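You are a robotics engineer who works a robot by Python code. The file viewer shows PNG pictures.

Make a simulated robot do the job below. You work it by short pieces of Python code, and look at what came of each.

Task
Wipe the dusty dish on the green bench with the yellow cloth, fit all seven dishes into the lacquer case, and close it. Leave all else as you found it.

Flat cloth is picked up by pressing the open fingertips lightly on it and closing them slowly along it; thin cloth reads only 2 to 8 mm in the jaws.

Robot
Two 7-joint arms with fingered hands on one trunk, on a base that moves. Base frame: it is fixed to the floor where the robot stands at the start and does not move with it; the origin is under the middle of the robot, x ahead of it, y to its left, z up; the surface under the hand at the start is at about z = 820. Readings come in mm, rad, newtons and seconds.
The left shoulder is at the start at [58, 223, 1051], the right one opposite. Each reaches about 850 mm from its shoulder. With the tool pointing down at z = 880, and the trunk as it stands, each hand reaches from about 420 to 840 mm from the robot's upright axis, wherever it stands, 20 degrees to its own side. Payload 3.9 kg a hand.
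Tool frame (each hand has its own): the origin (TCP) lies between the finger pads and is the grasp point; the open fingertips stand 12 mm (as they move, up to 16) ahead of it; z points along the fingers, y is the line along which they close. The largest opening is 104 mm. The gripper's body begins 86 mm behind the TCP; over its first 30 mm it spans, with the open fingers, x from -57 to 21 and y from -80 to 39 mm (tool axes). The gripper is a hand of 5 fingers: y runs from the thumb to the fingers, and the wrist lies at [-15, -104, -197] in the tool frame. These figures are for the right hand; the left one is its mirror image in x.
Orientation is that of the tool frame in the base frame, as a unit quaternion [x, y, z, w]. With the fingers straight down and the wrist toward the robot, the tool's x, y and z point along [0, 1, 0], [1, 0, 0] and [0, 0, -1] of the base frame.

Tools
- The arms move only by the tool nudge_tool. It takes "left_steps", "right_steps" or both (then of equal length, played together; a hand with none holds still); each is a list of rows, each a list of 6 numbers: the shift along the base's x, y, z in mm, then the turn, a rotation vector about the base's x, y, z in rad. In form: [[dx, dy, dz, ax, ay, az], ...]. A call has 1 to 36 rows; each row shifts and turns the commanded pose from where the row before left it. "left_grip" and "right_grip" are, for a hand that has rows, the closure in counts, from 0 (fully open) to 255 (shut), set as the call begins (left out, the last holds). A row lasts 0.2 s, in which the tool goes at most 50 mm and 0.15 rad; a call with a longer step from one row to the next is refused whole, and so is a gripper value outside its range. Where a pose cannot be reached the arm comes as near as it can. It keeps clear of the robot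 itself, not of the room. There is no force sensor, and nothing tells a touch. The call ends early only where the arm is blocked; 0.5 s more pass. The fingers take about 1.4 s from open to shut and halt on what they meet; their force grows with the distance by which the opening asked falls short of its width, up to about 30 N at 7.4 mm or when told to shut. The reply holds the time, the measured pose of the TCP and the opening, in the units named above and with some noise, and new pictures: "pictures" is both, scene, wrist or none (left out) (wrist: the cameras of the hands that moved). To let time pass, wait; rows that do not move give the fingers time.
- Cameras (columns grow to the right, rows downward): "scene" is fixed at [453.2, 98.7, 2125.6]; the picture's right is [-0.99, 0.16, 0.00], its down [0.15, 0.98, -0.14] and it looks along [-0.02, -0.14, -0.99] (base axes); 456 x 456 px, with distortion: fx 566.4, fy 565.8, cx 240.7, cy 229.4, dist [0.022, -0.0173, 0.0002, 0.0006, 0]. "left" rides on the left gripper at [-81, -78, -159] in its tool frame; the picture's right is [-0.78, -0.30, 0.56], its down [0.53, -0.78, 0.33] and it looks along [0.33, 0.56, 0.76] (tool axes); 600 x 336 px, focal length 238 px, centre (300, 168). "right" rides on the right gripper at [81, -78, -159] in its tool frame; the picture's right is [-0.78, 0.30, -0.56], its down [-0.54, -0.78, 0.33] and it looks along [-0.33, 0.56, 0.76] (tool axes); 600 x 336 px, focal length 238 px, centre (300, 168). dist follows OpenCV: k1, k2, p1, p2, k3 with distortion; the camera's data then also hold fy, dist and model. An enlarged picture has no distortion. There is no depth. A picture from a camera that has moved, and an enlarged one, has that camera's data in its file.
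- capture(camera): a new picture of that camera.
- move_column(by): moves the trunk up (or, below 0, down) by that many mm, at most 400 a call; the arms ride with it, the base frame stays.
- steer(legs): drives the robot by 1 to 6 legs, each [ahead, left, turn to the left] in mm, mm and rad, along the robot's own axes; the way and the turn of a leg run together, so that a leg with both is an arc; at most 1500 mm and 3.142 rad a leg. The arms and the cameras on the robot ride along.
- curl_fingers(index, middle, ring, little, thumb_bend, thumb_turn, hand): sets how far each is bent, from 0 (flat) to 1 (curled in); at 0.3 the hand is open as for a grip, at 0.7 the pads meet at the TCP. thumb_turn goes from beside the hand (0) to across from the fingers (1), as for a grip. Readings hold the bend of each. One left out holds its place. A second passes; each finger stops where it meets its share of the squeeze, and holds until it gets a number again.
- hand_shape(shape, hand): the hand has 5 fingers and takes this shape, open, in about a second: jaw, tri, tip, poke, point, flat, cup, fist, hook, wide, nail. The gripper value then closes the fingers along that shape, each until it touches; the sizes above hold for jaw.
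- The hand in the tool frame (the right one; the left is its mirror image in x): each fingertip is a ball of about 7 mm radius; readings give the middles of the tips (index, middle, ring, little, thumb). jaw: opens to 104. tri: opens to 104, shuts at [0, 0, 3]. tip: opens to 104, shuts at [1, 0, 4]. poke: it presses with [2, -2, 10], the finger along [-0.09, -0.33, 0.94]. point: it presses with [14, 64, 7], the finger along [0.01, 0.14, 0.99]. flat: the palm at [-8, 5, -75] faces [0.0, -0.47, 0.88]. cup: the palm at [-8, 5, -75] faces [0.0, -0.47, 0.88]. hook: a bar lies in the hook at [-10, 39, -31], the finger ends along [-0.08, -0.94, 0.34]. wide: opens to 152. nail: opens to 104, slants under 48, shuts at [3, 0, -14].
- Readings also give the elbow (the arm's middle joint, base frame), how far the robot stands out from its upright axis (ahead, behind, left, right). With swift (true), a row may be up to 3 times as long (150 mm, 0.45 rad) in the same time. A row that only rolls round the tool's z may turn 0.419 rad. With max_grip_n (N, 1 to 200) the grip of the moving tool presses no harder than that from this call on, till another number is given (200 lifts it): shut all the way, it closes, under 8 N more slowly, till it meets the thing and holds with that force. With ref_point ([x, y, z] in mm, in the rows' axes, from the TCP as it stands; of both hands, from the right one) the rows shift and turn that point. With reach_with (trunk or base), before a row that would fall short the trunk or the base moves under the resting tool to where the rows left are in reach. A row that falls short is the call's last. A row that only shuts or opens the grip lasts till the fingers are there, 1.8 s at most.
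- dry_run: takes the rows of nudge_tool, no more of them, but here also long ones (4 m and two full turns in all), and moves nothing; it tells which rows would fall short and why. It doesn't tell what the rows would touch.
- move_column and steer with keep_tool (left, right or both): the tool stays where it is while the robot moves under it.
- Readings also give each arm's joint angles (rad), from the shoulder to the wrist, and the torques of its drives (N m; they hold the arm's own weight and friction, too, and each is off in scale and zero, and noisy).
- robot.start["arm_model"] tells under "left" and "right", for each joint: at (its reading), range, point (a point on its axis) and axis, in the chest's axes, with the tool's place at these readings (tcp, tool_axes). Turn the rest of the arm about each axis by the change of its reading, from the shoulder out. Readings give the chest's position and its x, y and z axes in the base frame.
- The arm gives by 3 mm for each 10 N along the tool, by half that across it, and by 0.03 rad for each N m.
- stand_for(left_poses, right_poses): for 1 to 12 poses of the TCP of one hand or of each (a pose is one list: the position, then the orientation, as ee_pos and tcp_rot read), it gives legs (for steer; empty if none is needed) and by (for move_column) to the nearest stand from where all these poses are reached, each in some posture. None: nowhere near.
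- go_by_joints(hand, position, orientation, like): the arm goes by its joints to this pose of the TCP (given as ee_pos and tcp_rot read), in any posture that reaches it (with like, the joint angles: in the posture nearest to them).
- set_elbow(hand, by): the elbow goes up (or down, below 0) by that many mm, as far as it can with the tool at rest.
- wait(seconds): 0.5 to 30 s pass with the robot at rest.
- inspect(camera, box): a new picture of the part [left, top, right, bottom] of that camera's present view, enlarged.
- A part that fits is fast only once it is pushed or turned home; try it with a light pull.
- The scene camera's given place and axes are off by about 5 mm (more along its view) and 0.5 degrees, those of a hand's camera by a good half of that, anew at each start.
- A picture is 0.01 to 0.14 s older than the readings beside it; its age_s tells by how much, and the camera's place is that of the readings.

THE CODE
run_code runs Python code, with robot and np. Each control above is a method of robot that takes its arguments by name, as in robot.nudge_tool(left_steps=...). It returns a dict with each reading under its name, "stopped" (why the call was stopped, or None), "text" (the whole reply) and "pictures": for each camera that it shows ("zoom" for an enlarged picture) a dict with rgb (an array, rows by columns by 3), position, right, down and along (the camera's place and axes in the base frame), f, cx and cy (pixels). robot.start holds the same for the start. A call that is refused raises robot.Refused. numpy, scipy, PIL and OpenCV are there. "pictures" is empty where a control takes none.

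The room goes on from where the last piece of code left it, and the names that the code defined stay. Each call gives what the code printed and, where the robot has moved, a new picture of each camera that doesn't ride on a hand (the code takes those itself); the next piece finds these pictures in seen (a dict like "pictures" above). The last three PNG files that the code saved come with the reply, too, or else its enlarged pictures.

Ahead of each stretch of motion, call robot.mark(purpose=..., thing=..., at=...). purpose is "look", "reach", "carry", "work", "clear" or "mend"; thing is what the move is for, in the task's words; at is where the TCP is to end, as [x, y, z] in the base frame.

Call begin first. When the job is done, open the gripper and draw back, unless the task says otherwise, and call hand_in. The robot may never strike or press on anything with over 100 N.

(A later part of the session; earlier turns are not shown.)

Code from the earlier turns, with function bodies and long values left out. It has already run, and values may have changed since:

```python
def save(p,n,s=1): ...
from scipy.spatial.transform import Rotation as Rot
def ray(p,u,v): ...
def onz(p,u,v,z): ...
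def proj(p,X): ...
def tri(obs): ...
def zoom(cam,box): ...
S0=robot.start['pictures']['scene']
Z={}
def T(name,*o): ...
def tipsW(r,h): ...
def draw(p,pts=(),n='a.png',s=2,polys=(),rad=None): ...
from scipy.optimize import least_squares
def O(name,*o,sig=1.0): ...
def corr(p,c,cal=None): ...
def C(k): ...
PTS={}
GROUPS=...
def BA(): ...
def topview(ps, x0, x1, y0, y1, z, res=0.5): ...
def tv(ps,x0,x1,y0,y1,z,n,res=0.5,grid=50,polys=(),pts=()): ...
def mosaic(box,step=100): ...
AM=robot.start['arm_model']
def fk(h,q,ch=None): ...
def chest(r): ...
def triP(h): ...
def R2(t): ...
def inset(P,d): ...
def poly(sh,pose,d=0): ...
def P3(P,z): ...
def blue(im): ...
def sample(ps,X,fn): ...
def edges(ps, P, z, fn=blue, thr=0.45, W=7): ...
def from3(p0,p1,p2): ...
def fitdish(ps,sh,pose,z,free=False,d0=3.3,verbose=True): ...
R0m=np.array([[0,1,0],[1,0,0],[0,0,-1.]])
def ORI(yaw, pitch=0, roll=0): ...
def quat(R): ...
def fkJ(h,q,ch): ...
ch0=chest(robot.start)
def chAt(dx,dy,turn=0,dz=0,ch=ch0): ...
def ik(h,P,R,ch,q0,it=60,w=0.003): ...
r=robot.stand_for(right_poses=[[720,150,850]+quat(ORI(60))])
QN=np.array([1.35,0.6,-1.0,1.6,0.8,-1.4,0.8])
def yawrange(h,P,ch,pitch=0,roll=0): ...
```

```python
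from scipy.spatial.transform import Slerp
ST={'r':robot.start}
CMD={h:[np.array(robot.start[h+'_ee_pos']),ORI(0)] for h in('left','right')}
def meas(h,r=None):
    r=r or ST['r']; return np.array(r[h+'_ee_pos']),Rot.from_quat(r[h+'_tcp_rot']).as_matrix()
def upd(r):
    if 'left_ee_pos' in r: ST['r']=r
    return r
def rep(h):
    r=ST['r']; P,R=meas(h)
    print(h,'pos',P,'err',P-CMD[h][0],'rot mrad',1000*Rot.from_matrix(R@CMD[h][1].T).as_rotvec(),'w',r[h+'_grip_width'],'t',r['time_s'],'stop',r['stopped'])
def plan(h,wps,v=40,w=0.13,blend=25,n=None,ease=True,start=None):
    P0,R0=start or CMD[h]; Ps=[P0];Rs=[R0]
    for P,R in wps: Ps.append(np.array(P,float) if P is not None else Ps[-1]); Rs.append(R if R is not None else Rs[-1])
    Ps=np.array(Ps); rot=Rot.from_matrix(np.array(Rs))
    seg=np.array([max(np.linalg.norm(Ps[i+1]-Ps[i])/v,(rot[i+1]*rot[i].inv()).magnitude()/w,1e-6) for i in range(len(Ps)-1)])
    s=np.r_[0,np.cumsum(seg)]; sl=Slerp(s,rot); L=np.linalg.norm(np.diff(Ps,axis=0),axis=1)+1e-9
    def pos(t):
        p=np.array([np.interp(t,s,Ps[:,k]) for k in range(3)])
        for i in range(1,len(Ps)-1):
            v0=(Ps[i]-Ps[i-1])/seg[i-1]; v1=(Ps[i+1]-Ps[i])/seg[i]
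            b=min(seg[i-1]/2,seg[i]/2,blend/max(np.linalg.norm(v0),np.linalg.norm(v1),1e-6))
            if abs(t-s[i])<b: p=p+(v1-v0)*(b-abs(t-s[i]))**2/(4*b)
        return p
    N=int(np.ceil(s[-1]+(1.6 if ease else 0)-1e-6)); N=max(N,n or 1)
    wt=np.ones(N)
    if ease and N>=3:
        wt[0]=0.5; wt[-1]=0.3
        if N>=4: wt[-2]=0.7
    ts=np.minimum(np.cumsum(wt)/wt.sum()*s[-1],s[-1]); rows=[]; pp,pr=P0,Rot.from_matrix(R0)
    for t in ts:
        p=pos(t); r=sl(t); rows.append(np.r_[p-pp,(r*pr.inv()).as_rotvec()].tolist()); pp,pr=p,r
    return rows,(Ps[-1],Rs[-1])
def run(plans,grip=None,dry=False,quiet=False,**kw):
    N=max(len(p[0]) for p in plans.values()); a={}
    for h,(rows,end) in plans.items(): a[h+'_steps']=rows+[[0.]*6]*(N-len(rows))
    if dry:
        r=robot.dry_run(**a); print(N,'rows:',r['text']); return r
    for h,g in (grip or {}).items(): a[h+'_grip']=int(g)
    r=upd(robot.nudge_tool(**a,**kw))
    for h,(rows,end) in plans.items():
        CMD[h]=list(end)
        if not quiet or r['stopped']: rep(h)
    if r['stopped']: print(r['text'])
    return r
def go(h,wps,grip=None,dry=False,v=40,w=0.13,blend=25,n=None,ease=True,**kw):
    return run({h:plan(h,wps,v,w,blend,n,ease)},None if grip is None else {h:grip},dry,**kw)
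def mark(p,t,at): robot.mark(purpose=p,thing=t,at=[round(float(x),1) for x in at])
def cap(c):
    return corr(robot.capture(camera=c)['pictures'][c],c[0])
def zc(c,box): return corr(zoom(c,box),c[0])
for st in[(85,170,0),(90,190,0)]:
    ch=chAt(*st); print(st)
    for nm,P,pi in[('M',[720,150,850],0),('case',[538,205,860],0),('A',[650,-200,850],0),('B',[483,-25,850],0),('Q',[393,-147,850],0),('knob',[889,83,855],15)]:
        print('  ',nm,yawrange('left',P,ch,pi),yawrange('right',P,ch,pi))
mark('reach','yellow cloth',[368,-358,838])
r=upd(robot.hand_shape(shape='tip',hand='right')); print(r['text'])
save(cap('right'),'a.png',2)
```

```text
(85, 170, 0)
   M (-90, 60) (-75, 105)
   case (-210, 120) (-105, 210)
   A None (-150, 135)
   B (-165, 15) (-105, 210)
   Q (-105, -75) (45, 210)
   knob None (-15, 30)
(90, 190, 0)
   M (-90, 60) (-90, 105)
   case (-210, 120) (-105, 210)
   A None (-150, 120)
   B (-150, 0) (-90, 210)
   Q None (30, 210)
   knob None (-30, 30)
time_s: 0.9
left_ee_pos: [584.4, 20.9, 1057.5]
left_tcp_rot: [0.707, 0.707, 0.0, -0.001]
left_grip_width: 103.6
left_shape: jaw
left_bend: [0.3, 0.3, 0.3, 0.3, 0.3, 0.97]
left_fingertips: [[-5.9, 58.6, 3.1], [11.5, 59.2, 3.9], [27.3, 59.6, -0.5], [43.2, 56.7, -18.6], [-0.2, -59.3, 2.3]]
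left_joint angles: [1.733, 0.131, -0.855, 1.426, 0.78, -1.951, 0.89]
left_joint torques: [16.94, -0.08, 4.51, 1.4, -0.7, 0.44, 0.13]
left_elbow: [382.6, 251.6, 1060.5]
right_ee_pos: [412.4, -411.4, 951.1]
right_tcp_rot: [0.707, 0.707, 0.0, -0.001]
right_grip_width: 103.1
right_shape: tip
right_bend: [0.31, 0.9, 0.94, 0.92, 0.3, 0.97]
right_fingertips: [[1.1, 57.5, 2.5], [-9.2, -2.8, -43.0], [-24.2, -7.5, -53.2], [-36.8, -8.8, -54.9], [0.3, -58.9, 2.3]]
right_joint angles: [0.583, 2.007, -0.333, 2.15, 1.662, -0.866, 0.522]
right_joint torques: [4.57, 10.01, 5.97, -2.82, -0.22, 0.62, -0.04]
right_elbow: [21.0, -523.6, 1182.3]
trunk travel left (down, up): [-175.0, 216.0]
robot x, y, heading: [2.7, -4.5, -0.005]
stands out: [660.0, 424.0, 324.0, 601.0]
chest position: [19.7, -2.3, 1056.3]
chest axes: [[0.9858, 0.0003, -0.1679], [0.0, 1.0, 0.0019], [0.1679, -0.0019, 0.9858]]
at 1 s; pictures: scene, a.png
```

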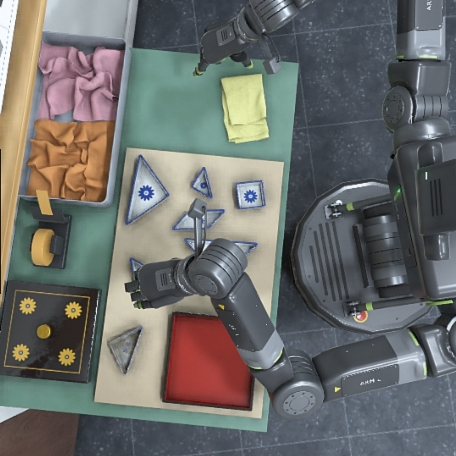

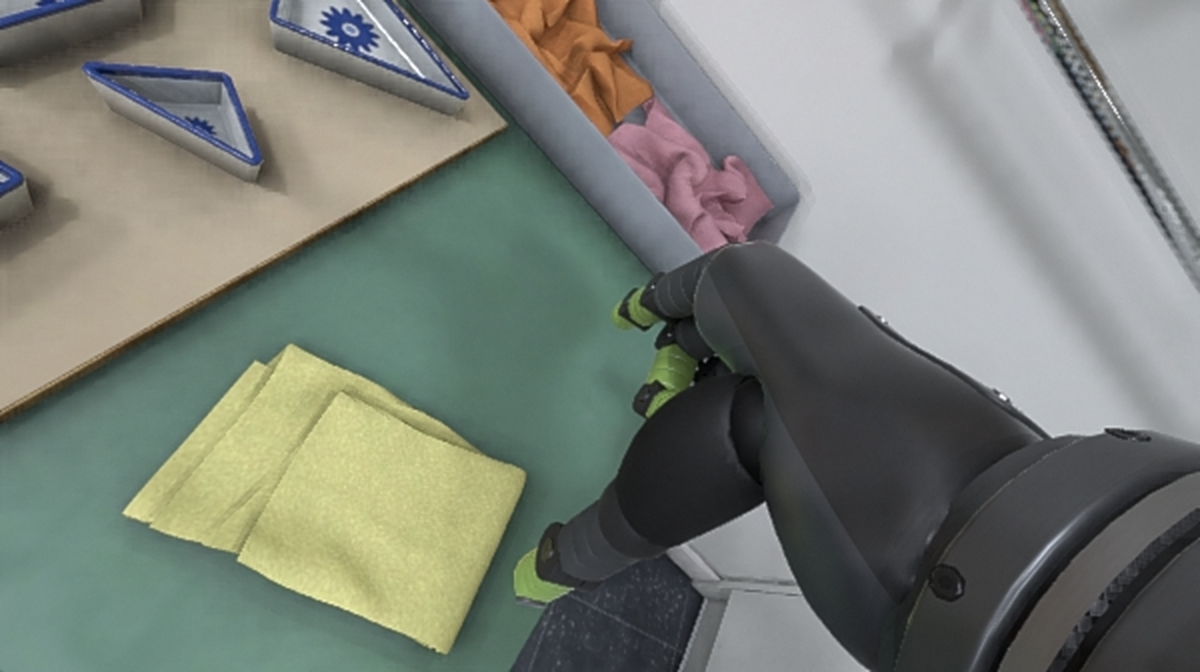

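```python
go('right',[([369,-358,862],ORI(0))],dry=True)
r=go('right',[([374,-364,900],ORI(0)),([369,-358,862],ORI(0))],grip=120,v=30)
print(r['right_fingertips'],r['right_joint torques'],r['right_joint angles'],r['right_elbow'],r['chest position'])
Z['r_c2']=zoom('right',[100,110,500,336]); save(Z['r_c2'],'a.png',2)
Z['r_full2']=robot.capture(camera='right')['pictures']['right']; save(Z['r_full2'],'b.png',2)
```

```text
5 rows: every row is in reach
right fingertips at the last pose, as now bent (base frame): [[426.0, -356.0, 861.0], [365.0, -366.0, 907.0], [361.0, -382.0, 917.0], [360.0, -394.0, 919.0], [309.0, -357.0, 862.0]]
right pos [ 367.5 -356.9  863.2] err [-1.5  1.1  1.2] rot mrad [1.41 1.41 0.  ] w 53.2 t 3.3 stop None
[[0.2, 34.6, 3.5], [-9.5, -2.8, -46.8], [-24.1, -6.8, -54.7], [-35.7, -7.7, -61.9], [-0.4, -35.0, 2.2]] [4.32, 9.52, 4.77, -1.09, -0.35, 0.49, 0.03] [0.586, 1.976, -0.579, 2.45, 1.155, -0.756, 0.983] [22.9, -526.7, 1167.0] [19.7, -2.2, 1056.3]
at 3 s; pictures: scene, a.png, b.png
```

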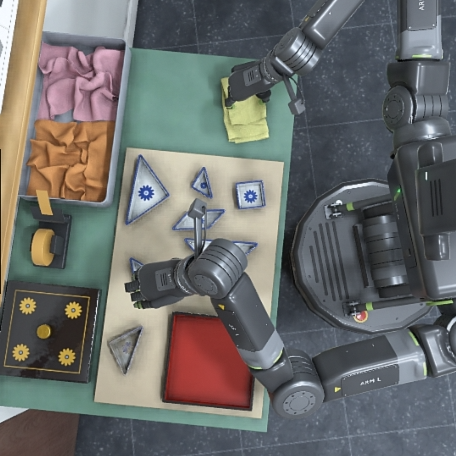

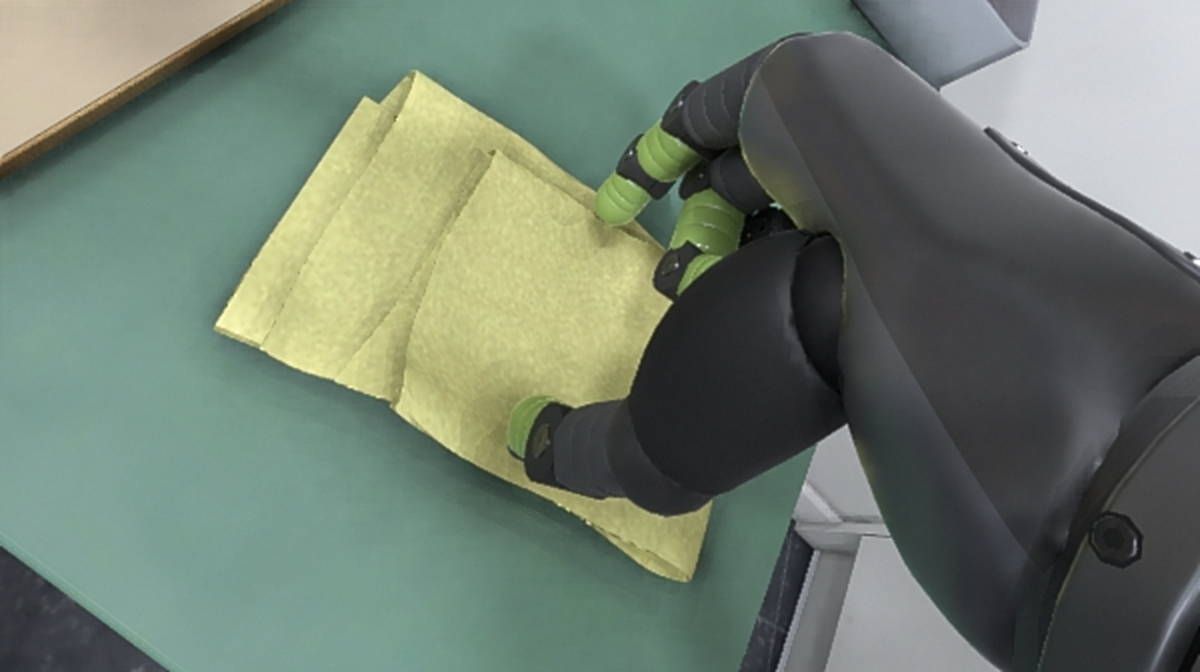

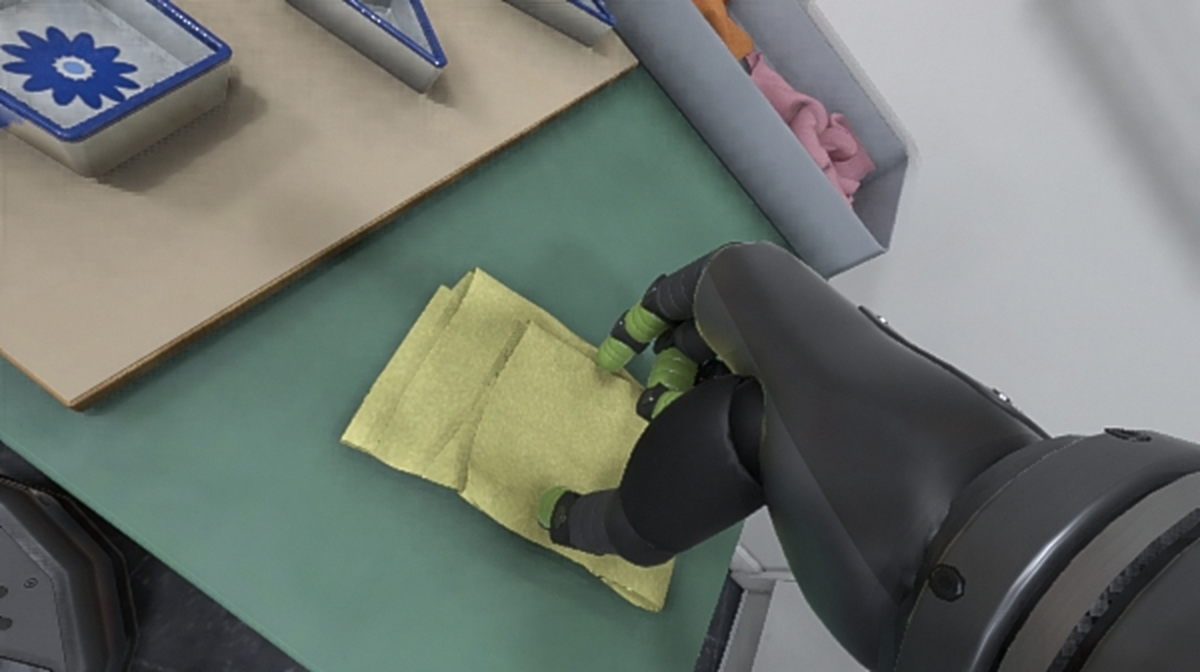

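```python
O('cl1',('r_c2',364,96),sig=1.5);O('cl2',('r_c2',215,327),sig=2);O('cl3',('r_c2',392,405),sig=2);O('cl4',('r_c2',494,150),sig=2)
Z['s_bc']=zoom('scene',[235,130,311,206]); save(Z['s_bc'],'a.png',2)
Z['r_bc']=zoom('right',[0,160,120,227]); save(Z['r_bc'],'b.png',2)
Z['r_q']=zoom('right',[0,0,170,95]); save(Z['r_q'],'c.png',2)
```

```text
at 3 s; pictures: a.png, b.png, c.png
```

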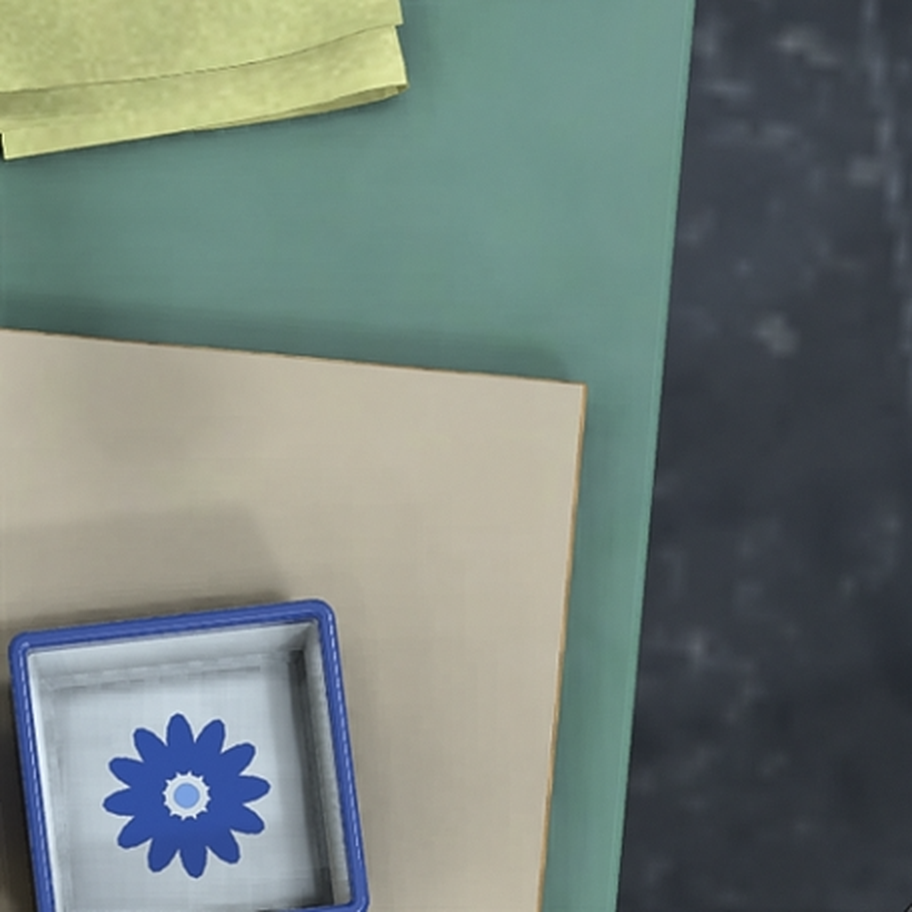

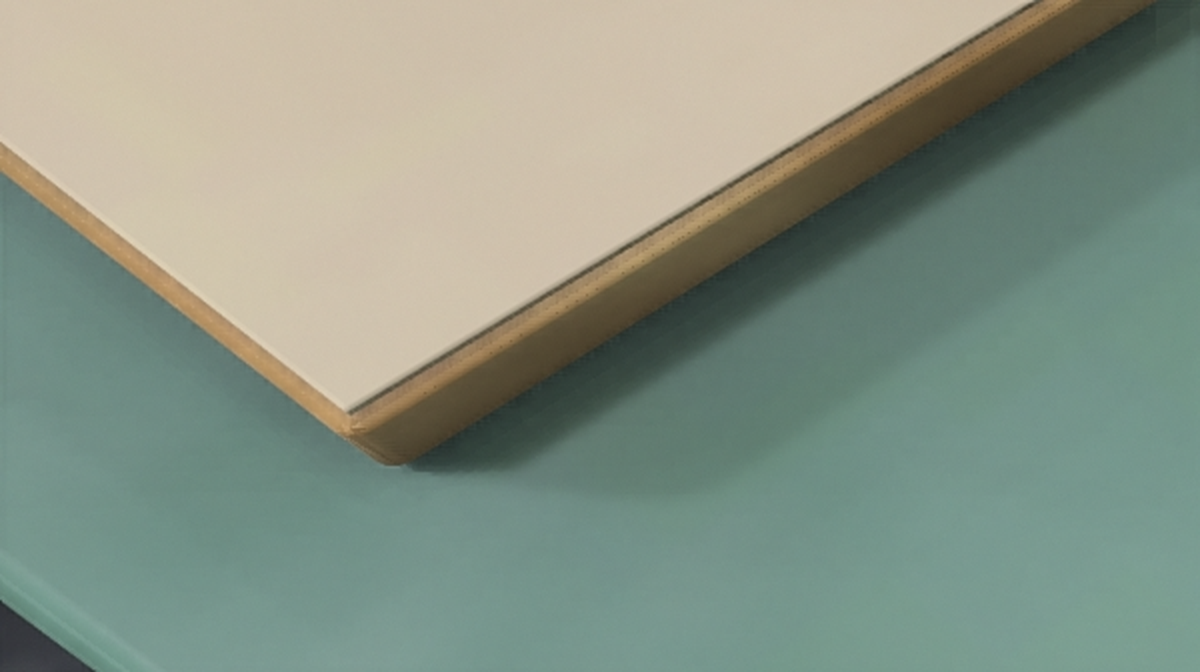

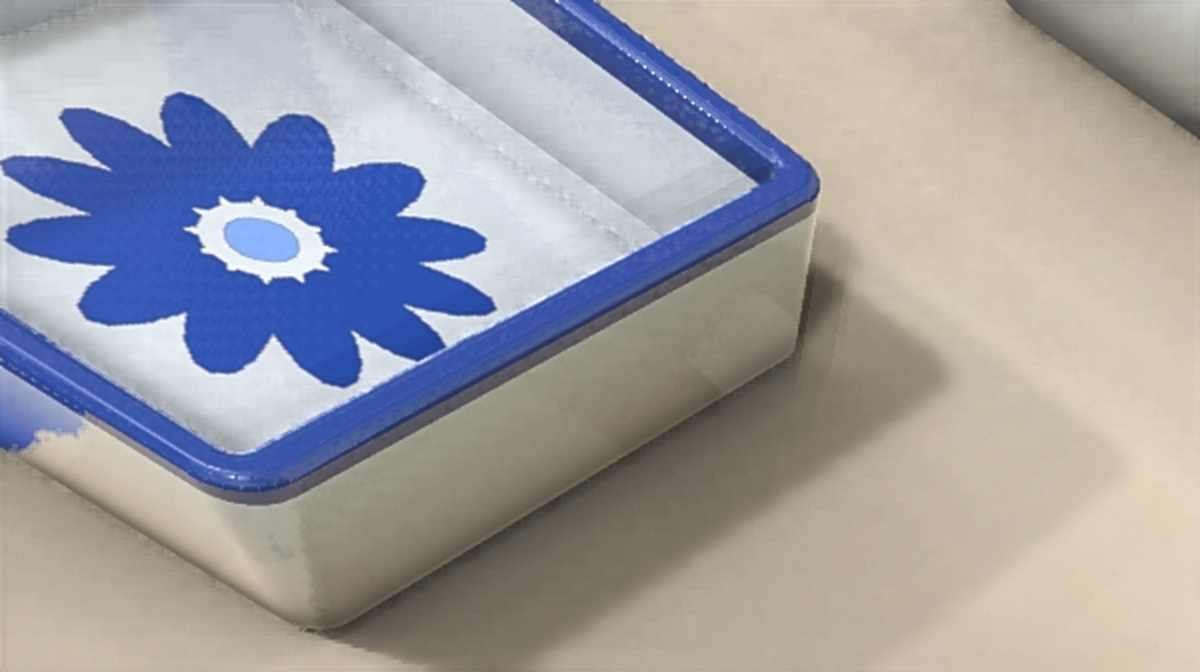

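```python
O('board2',('s_bc',581,385),('r_bc',349,413),sig=1.5); O('board',('r_full2',638,64),sig=1.0)
O('Qfl',('s_bc',186,795),('s_B',642,422),('r_q',261,240)); GROUPS['flo'].append('Qfl'); GROUPS['board']=['board','board2']
O('S11',('r_full2',441,63),sig=1)
res=BA()
for n in('A0','Afl','board','board2','cl1','cl2','cl3','cl4','Cin','knob','fl1','M0'): print(n,*res[n])
def height_at(p,u,v,xy):
    d=ray(p,u,v); t=((np.array(xy)-p['position'][:2])@d[:2])/(d[:2]@d[:2]); X=p['position']+t*d; return X
b=onz(C('r_bc'),350/2,428/2,PTS['board2'][2]-0.8); print(b,height_at(C('r_bc'),390/2,465/2,b[:2]))
b=onz(C('r_q'),245/2,497/2,PTS['A0'][2]-1.2); print(b,height_at(C('r_q'),320/2,630/2,b[:2]))
```

```text
s [-0.02  1.86  9.79] [-5.43 -1.94  5.62] sd [3.21 3.36 2.21] [2.66 2.65 1.7 ]
l [-3.3  -0.33  0.44] [0.19 0.36 0.4 ] sd [0.73 0.77 0.91] [2.96 2.56 1.65]
r [-0.51  1.56 -1.02] [6.88 0.87 9.05] sd [0.73 0.68 0.92] [2.49 2.78 2.38]
rms 0.4972808101217765 []
A0 [ 577.25 -175.83  856.98] [0.83 0.6  1.24]
Afl [ 629.59 -193.41  837.91] [0.89 0.59 1.21]
board [ 659.83 -309.41  832.99] [1.17 0.8  1.39]
board2 [ 305.47 -215.56  833.01] [0.55 0.65 1.4 ]
cl1 [ 407.59 -280.85  823.95] [0.79 0.68 1.94]
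cl2 [ 327.74 -281.23  827.33] [0.74 0.78 2.57]
cl3 [ 326.92 -327.74  837.73] [0.78 0.95 2.97]
cl4 [ 410.68 -322.91  833.99] [0.98 0.91 2.5 ]
Cin [602.81  90.47 854.91] [1.11 1.03 2.32]
knob [886.68  81.21 864.81] [2.02 1.23 3.04]
fl1 [922.57  19.17 845.75] [1.74 1.06 1.95]
M0 [750.61 128.89 856.9 ] [1.26 1.03 1.24]
[ 304.9  -215.87  832.21] [ 304.72 -215.82  823.38]
[ 363.26 -175.3   855.78] [ 364.02 -175.87  837.62]
at 3 s; pictures: none, as the robot has not moved
```

```python
r=go('right',[([370,-358,835],ORI(0))],grip=148,v=8)
print(r['right_fingertips'],r['right_joint torques'],r['right_bend'])
save(zoom('right',[180,130,400,300]),'a.png',2)
```

```text
right pos [ 369.  -356.5  836.4] err [-1.   1.5  1.4] rot mrad [1.41 1.41 0.  ] w 42.6 t 4.6 stop None
[[-0.6, 29.5, 4.2], [-8.7, -3.9, -47.0], [-24.1, -6.8, -54.7], [-35.7, -7.7, -61.9], [-0.3, -30.0, 2.5]] [3.65, 8.87, 4.84, -1.08, -0.41, 0.27, 0.02] [0.53, 0.93, 0.95, 0.96, 0.53, 1.0]
at 5 s; pictures: scene, a.png
```

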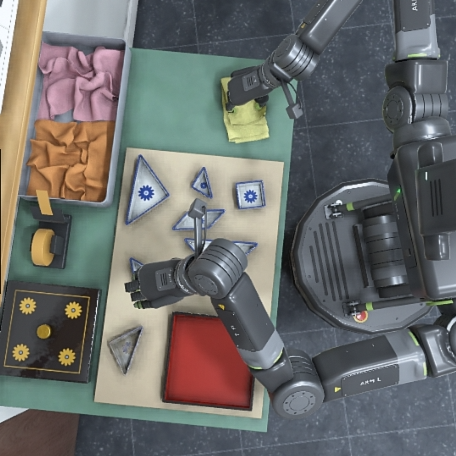

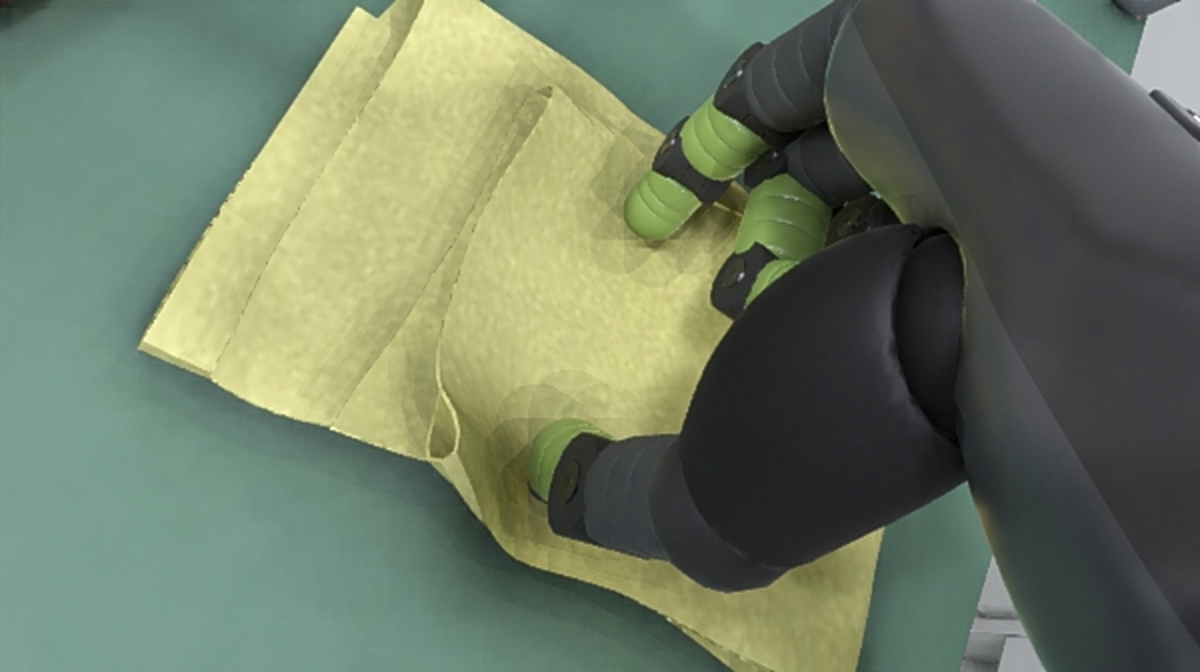

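```python
r=go('right',[([370,-358,831],ORI(0))],v=4,ease=False)
print(r['right_fingertips'],r['right_joint torques'],r['right_bend'])
save(zoom('right',[180,130,400,300]),'a.png',2)
```

```text
right pos [ 369.5 -356.9  835.2] err [-0.5  1.1  4.2] rot mrad [1.41 1.41 1.41] w 43.1 t 5.2 stop None
[[-0.6, 29.5, 4.2], [-8.7, -3.9, -47.0], [-24.1, -6.8, -54.7], [-35.7, -7.7, -61.9], [-0.3, -30.0, 2.5]] [3.46, 9.51, 3.68, -0.4, -0.14, 0.12, -0.04] [0.52, 0.93, 0.95, 0.96, 0.53, 1.0]
at 5 s; pictures: scene, a.png
```

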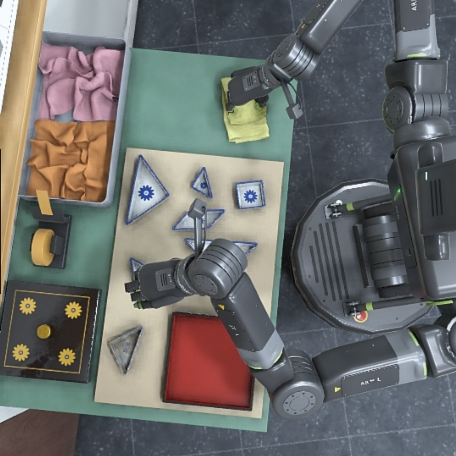

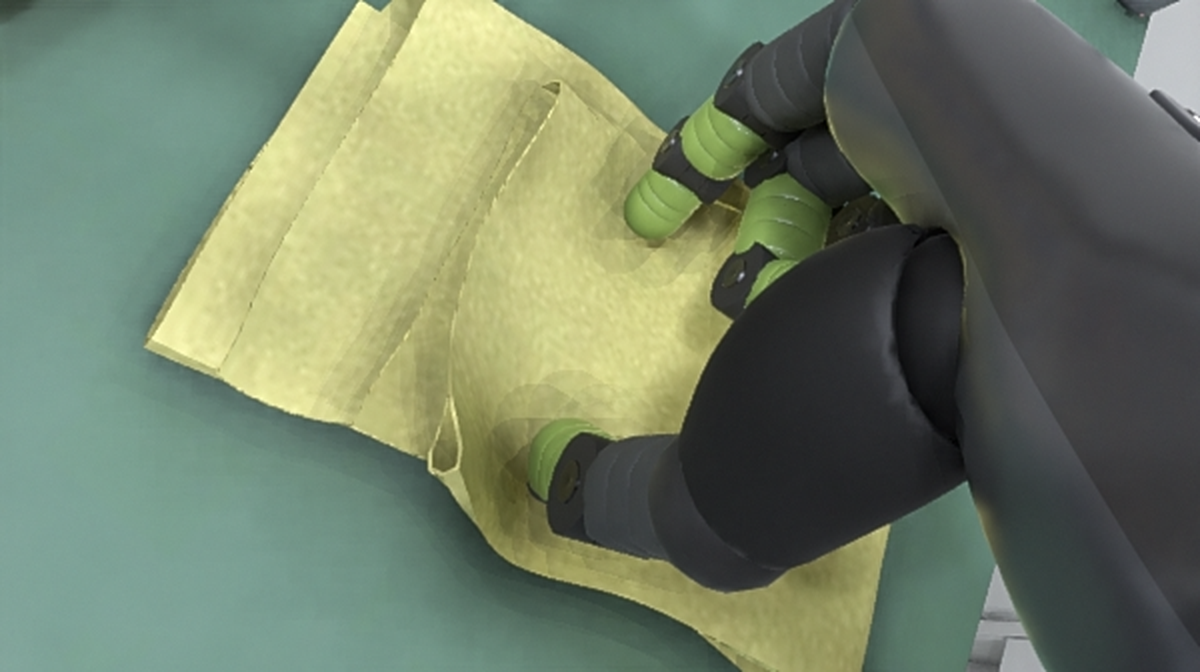

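```python
r=upd(robot.nudge_tool(right_steps=[[0,0,0.25,0,0,0]]*2+[[0]*6]*8,right_grip=255,max_grip_n=7)); CMD['right'][0]=CMD['right'][0]+[0,0,.5]
rep('right'); print(r['right_fingertips'],r['right_joint torques'],r['right_bend'])
save(zoom('right',[180,130,400,300]),'a.png',2)
```

```text
right pos [ 370.4 -356.6  834.4] err [0.4 1.4 2.9] rot mrad [1.41 1.41 0.  ] w 0.1 t 7.8 stop None
[[1.3, 5.3, 3.9], [-8.8, -2.6, -53.0], [-24.6, -6.7, -61.0], [-35.7, -8.1, -67.1], [-0.1, -12.9, 3.6]] [2.82, 8.84, 3.38, -0.27, -0.13, 0.09, -0.06] [0.69, 0.97, 0.99, 1.0, 0.69, 1.0]
at 8 s; pictures: scene, a.png
```

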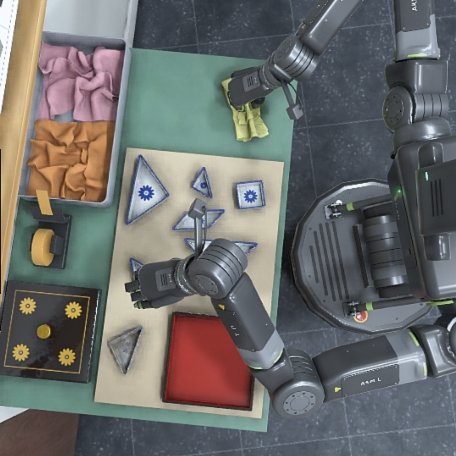

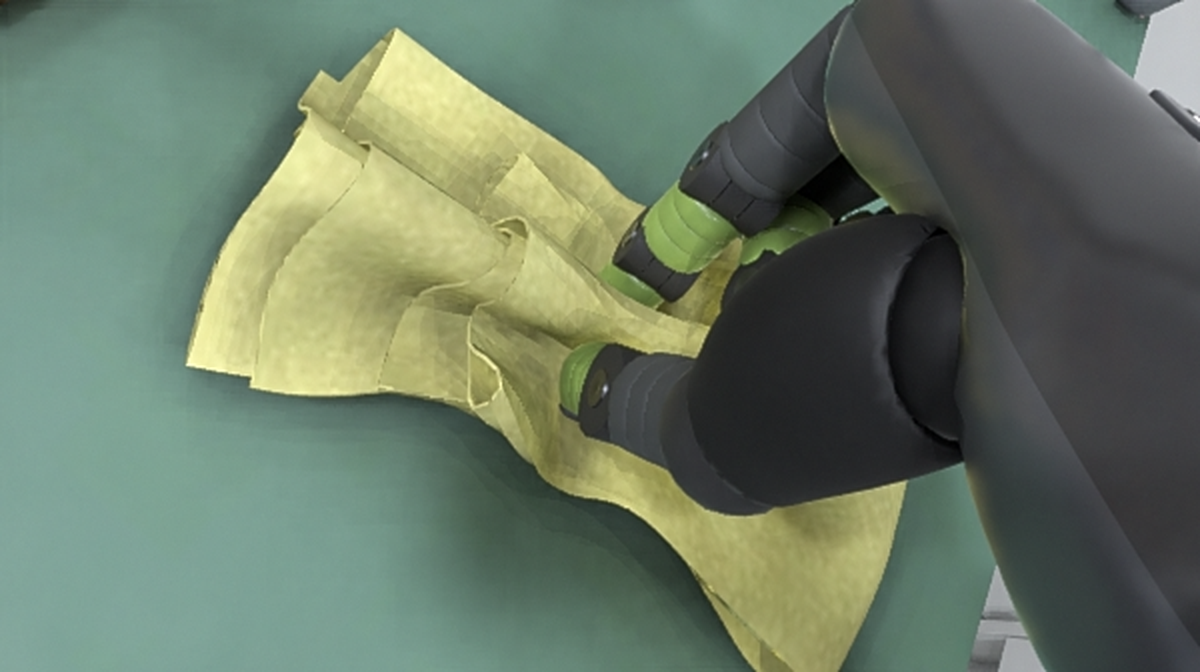

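```python
mark('carry','yellow cloth',[440,-330,965])
rows,end=plan('right',[([370,-358,880],None),([430,-335,965],ORI(15))],v=25)
r=run({'right':([[0.]*6]*2+rows,end)},{'right':255},max_grip_n=30)
print(r['right_fingertips'],r['right_joint angles'],r['right_elbow'])
save(zoom('right',[130,100,450,300]),'a.png',2)
save(zoom('scene',[170,50,290,170]),'b.png',2)
```

```text
right pos [ 426.1 -333.4  967.4] err [-3.9  1.6  2.4] rot mrad [ 2.81  0.37 -3.61] w 0.1 t 10.9 stop None
[[1.6, 4.1, 3.5], [-8.7, -1.8, -59.1], [-24.8, -4.0, -65.4], [-36.8, -4.1, -69.7], [-1.3, -11.7, 3.6]] [0.262, 1.953, 0.105, 2.173, 1.744, -0.913, 0.428] [68.6, -524.1, 1173.8]
at 11 s; pictures: scene, a.png, b.png
```

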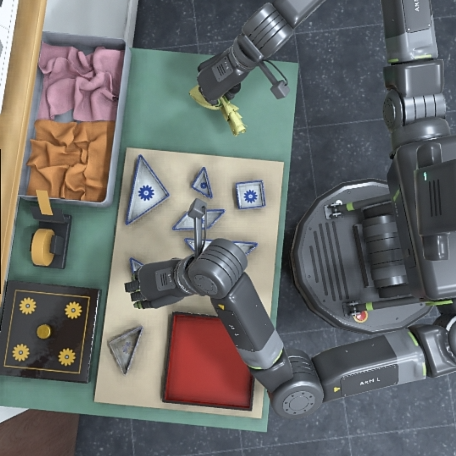

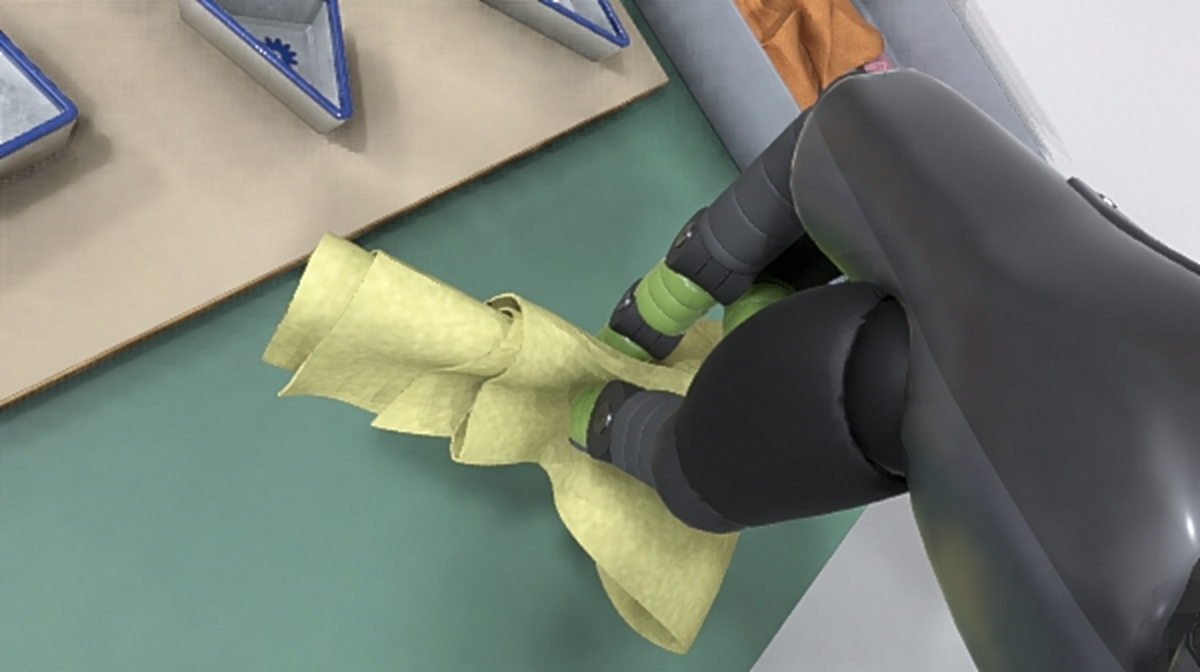

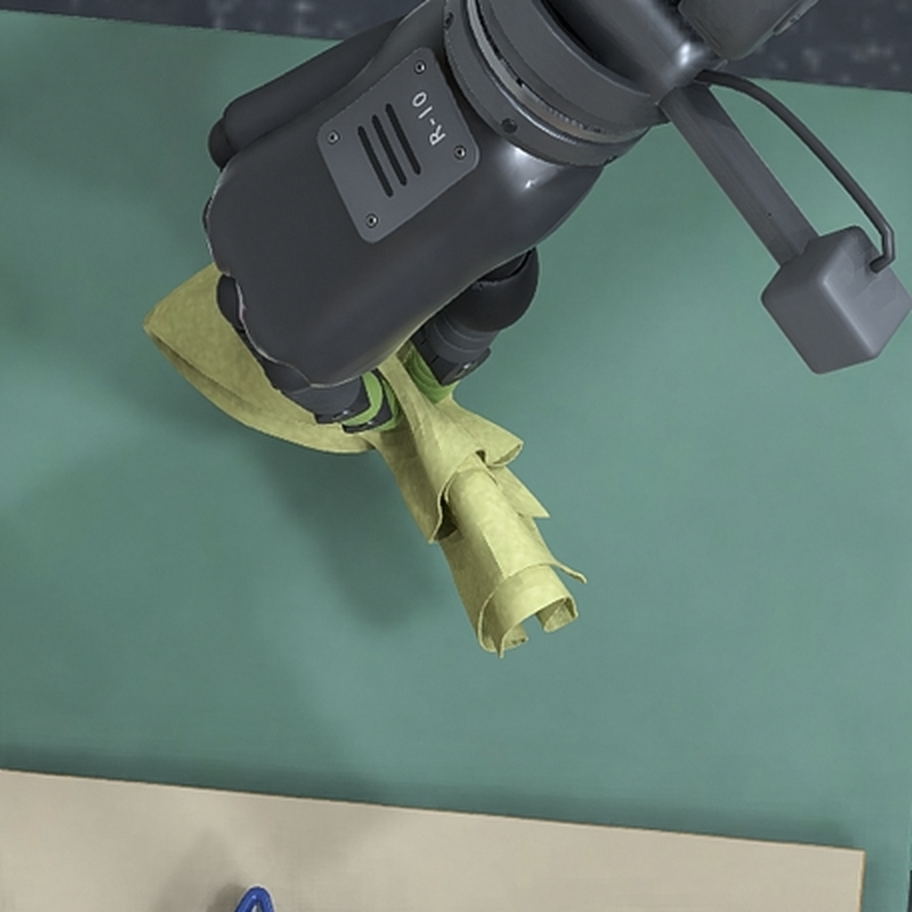

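```python
mark('carry','yellow cloth',[510,-160,967])
pre={h:meas(h) for h in CMD}; b0=np.array(ST['r']['robot x, y, heading'])
r=upd(robot.steer(legs=[[82,175,0]])); print(r['text'])
for h in CMD: CMD[h]=list(meas(h))
Z['l_1']=robot.capture(camera='left')['pictures']['left']; save(Z['l_1'],'a.png',2)
Z['r_1']=robot.capture(camera='right')['pictures']['right']; save(Z['r_1'],'b.png',2)
```

```text
time_s: 13.2
left_ee_pos: [663.3, 195.0, 1057.5]
left_tcp_rot: [0.707, 0.708, 0.0, -0.001]
left_grip_width: 103.6
left_shape: jaw
left_bend: [0.3, 0.3, 0.3, 0.3, 0.3, 0.97]
left_fingertips: [[-5.9, 58.6, 3.1], [11.5, 59.2, 3.9], [27.3, 59.6, -0.5], [43.2, 56.7, -18.6], [-0.2, -59.3, 2.3]]
left_joint angles: [1.738, 0.129, -0.853, 1.426, 0.78, -1.955, 0.89]
left_joint torques: [17.54, -0.51, 4.3, 1.68, -0.74, 0.36, 0.17]
left_elbow: [465.0, 428.0, 1063.1]
right_ee_pos: [507.5, -159.2, 967.0]
right_tcp_rot: [0.609, 0.793, 0.001, -0.001]
right_grip_width: 0.1
right_shape: tip
right_bend: [0.7, 1.0, 1.0, 1.0, 0.69, 1.0]
right_fingertips: [[1.6, 4.1, 3.5], [-8.7, -1.8, -59.1], [-24.8, -4.0, -65.4], [-36.8, -4.1, -69.7], [-1.3, -11.7, 3.6]]
right_joint angles: [0.262, 1.951, 0.105, 2.173, 1.744, -0.913, 0.426]
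right_joint torques: [6.6, 9.43, 5.77, -3.13, -0.23, 0.65, -0.01]
right_elbow: [148.9, -349.8, 1173.2]
trunk travel left (down, up): [-174.0, 217.0]
robot x, y, heading: [82.8, 173.4, 0.001]
stands out: [660.0, 424.0, 323.0, 607.0]
chest position: [99.9, 172.0, 1055.4]
chest axes: [[0.9855, 0.0019, -0.1697], [-0.0016, 1.0, 0.0019], [0.1697, -0.0016, 0.9855]]
at 13 s; pictures: scene, a.png, b.png
```

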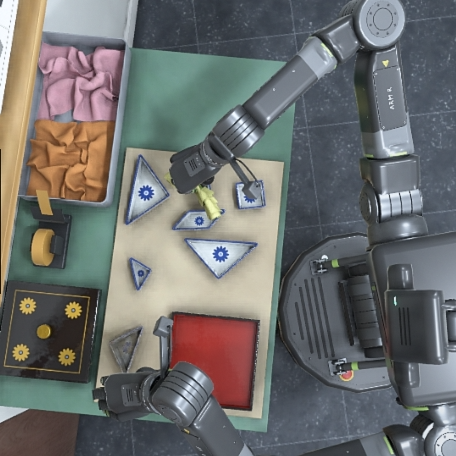

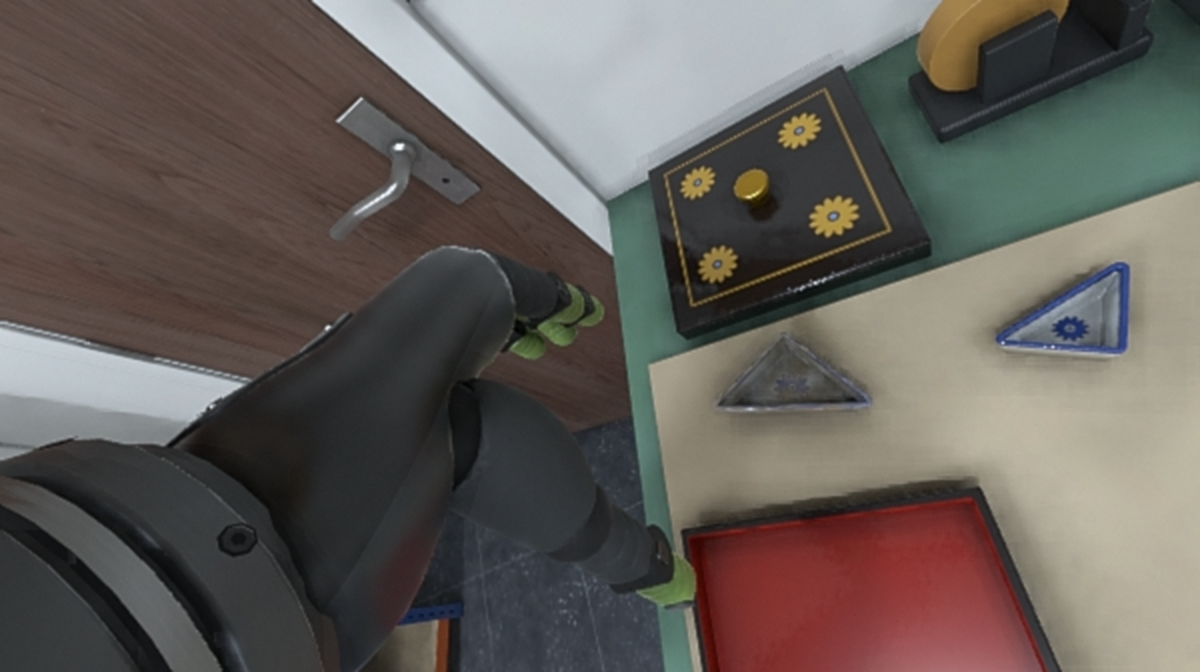

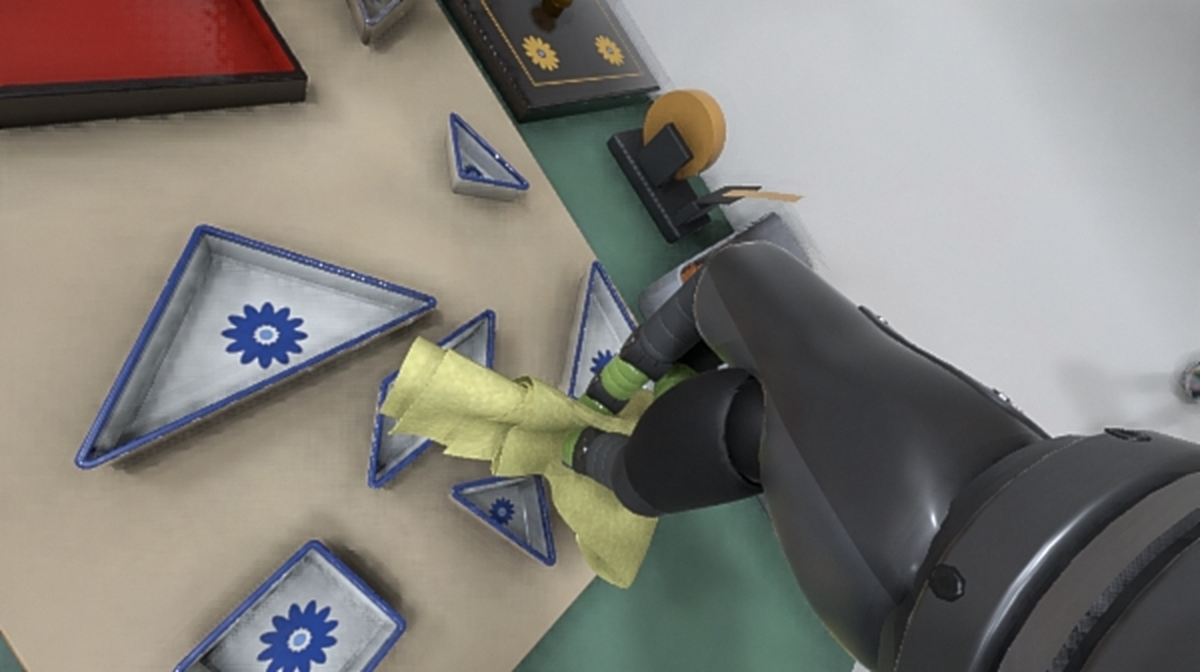

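```python
Z['l_lid1']=zoom('left',[310,20,490,180]); draw(C('l_lid1'),[PTS[n] for n in('fl1','fl2','fl3','knob','lidc2')],'a.png')
Z['l_M1']=zoom('left',[340,110,600,256]); draw(C('l_M1'),[PTS[n] for n in('M0','M1','Mfl','Cin','Cout')],'b.png')
Z['r_B1']=zoom('right',[0,100,300,336]); draw(C('r_B1'),[PTS[n] for n in('B1','P0','P2','S11','S12','Qfl','A2')],'c.png')
```

```text
at 13 s; pictures: a.png, b.png, c.png
```

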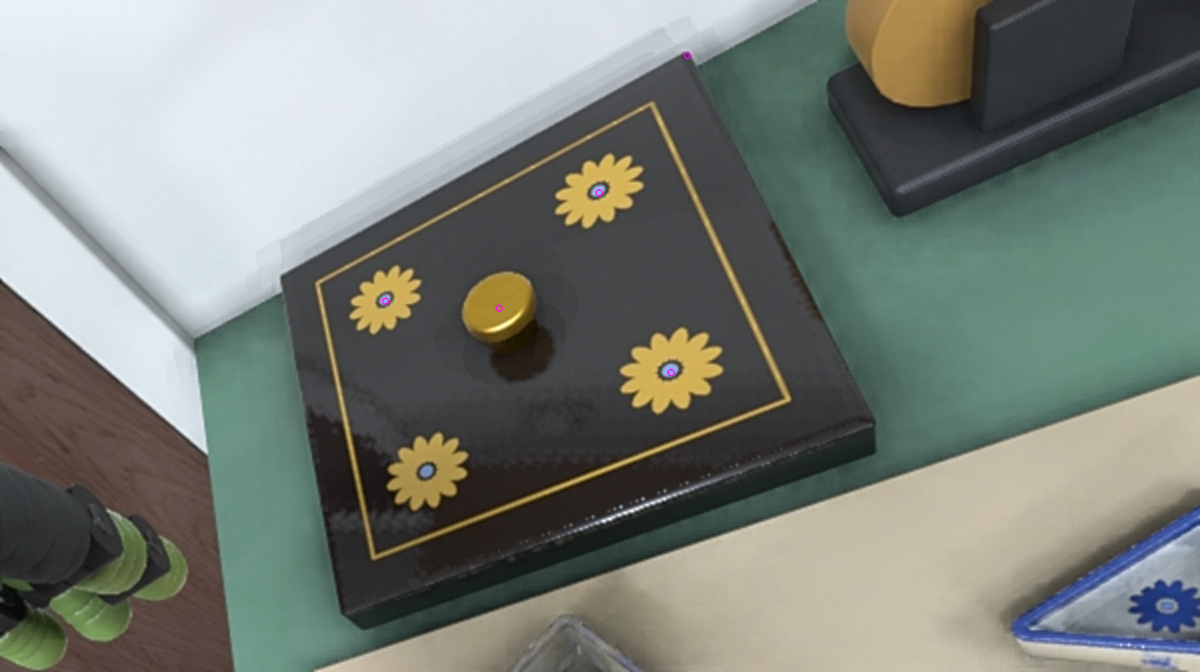

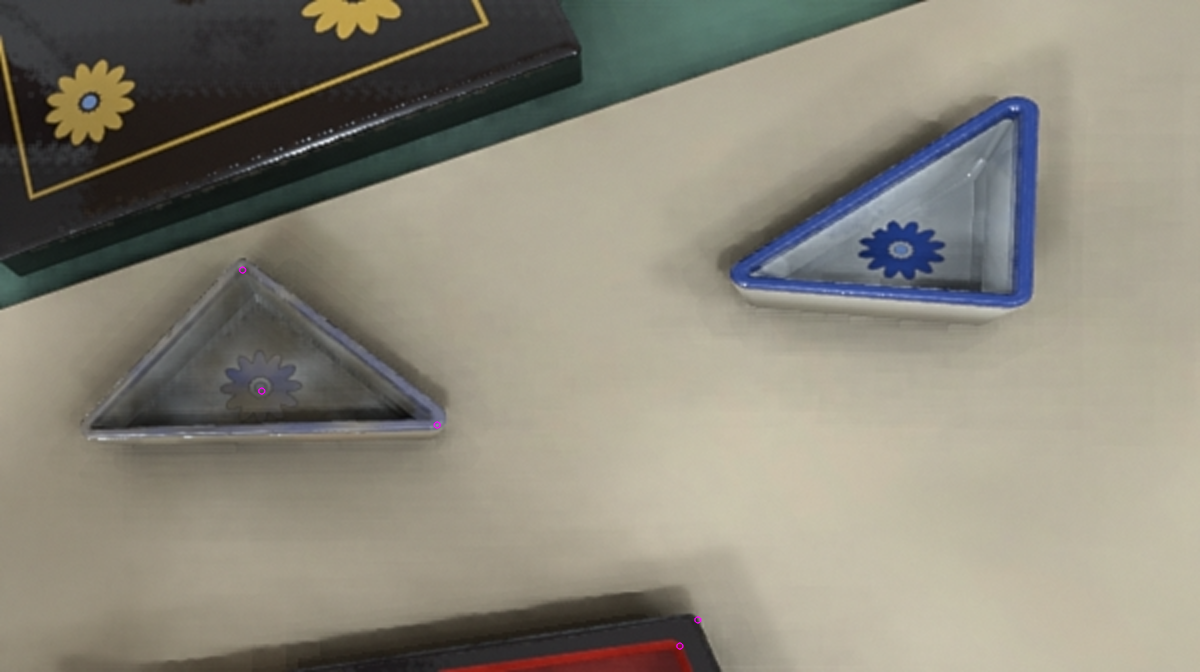

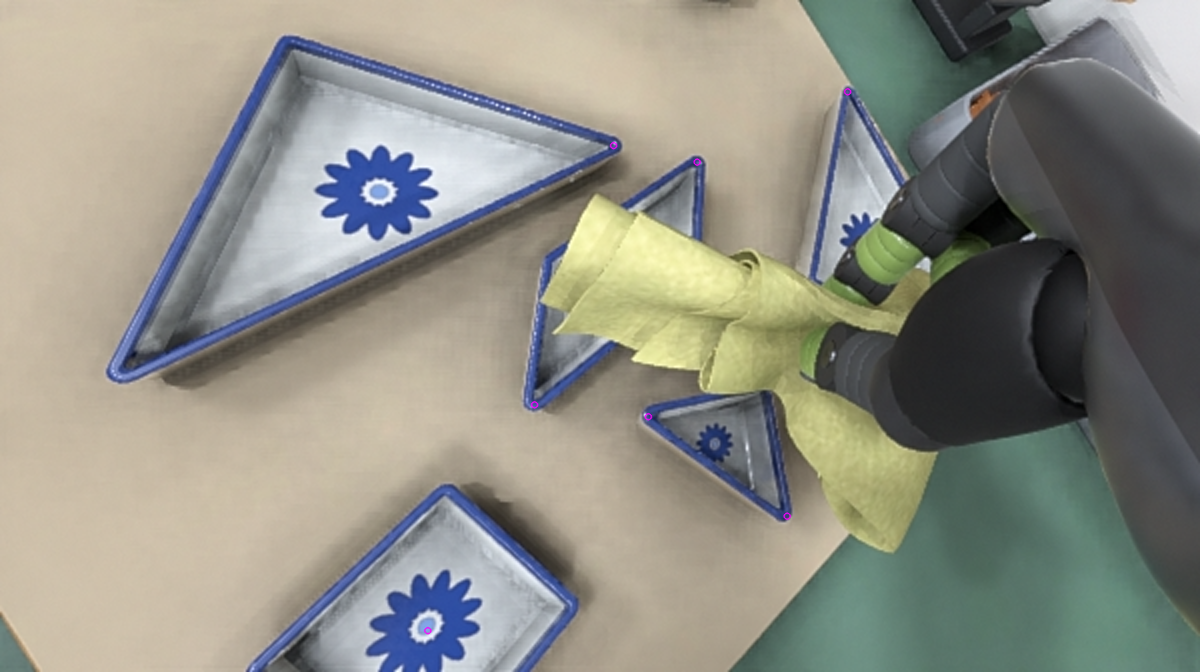

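```python
Z['s_B1']=zoom('scene',[120,195,265,340]); save(Z['s_B1'],'a.png',2)
Z['l_case1']=zoom('left',[330,225,530,336]); save(Z['l_case1'],'b.png',2)
Z['r_case1']=zoom('right',[80,0,330,140]); save(Z['r_case1'],'c.png',2)
MS1=mosaic([100,140,320,440],120)
```

```text
at 13 s; pictures: a.png, b.png, c.png
```

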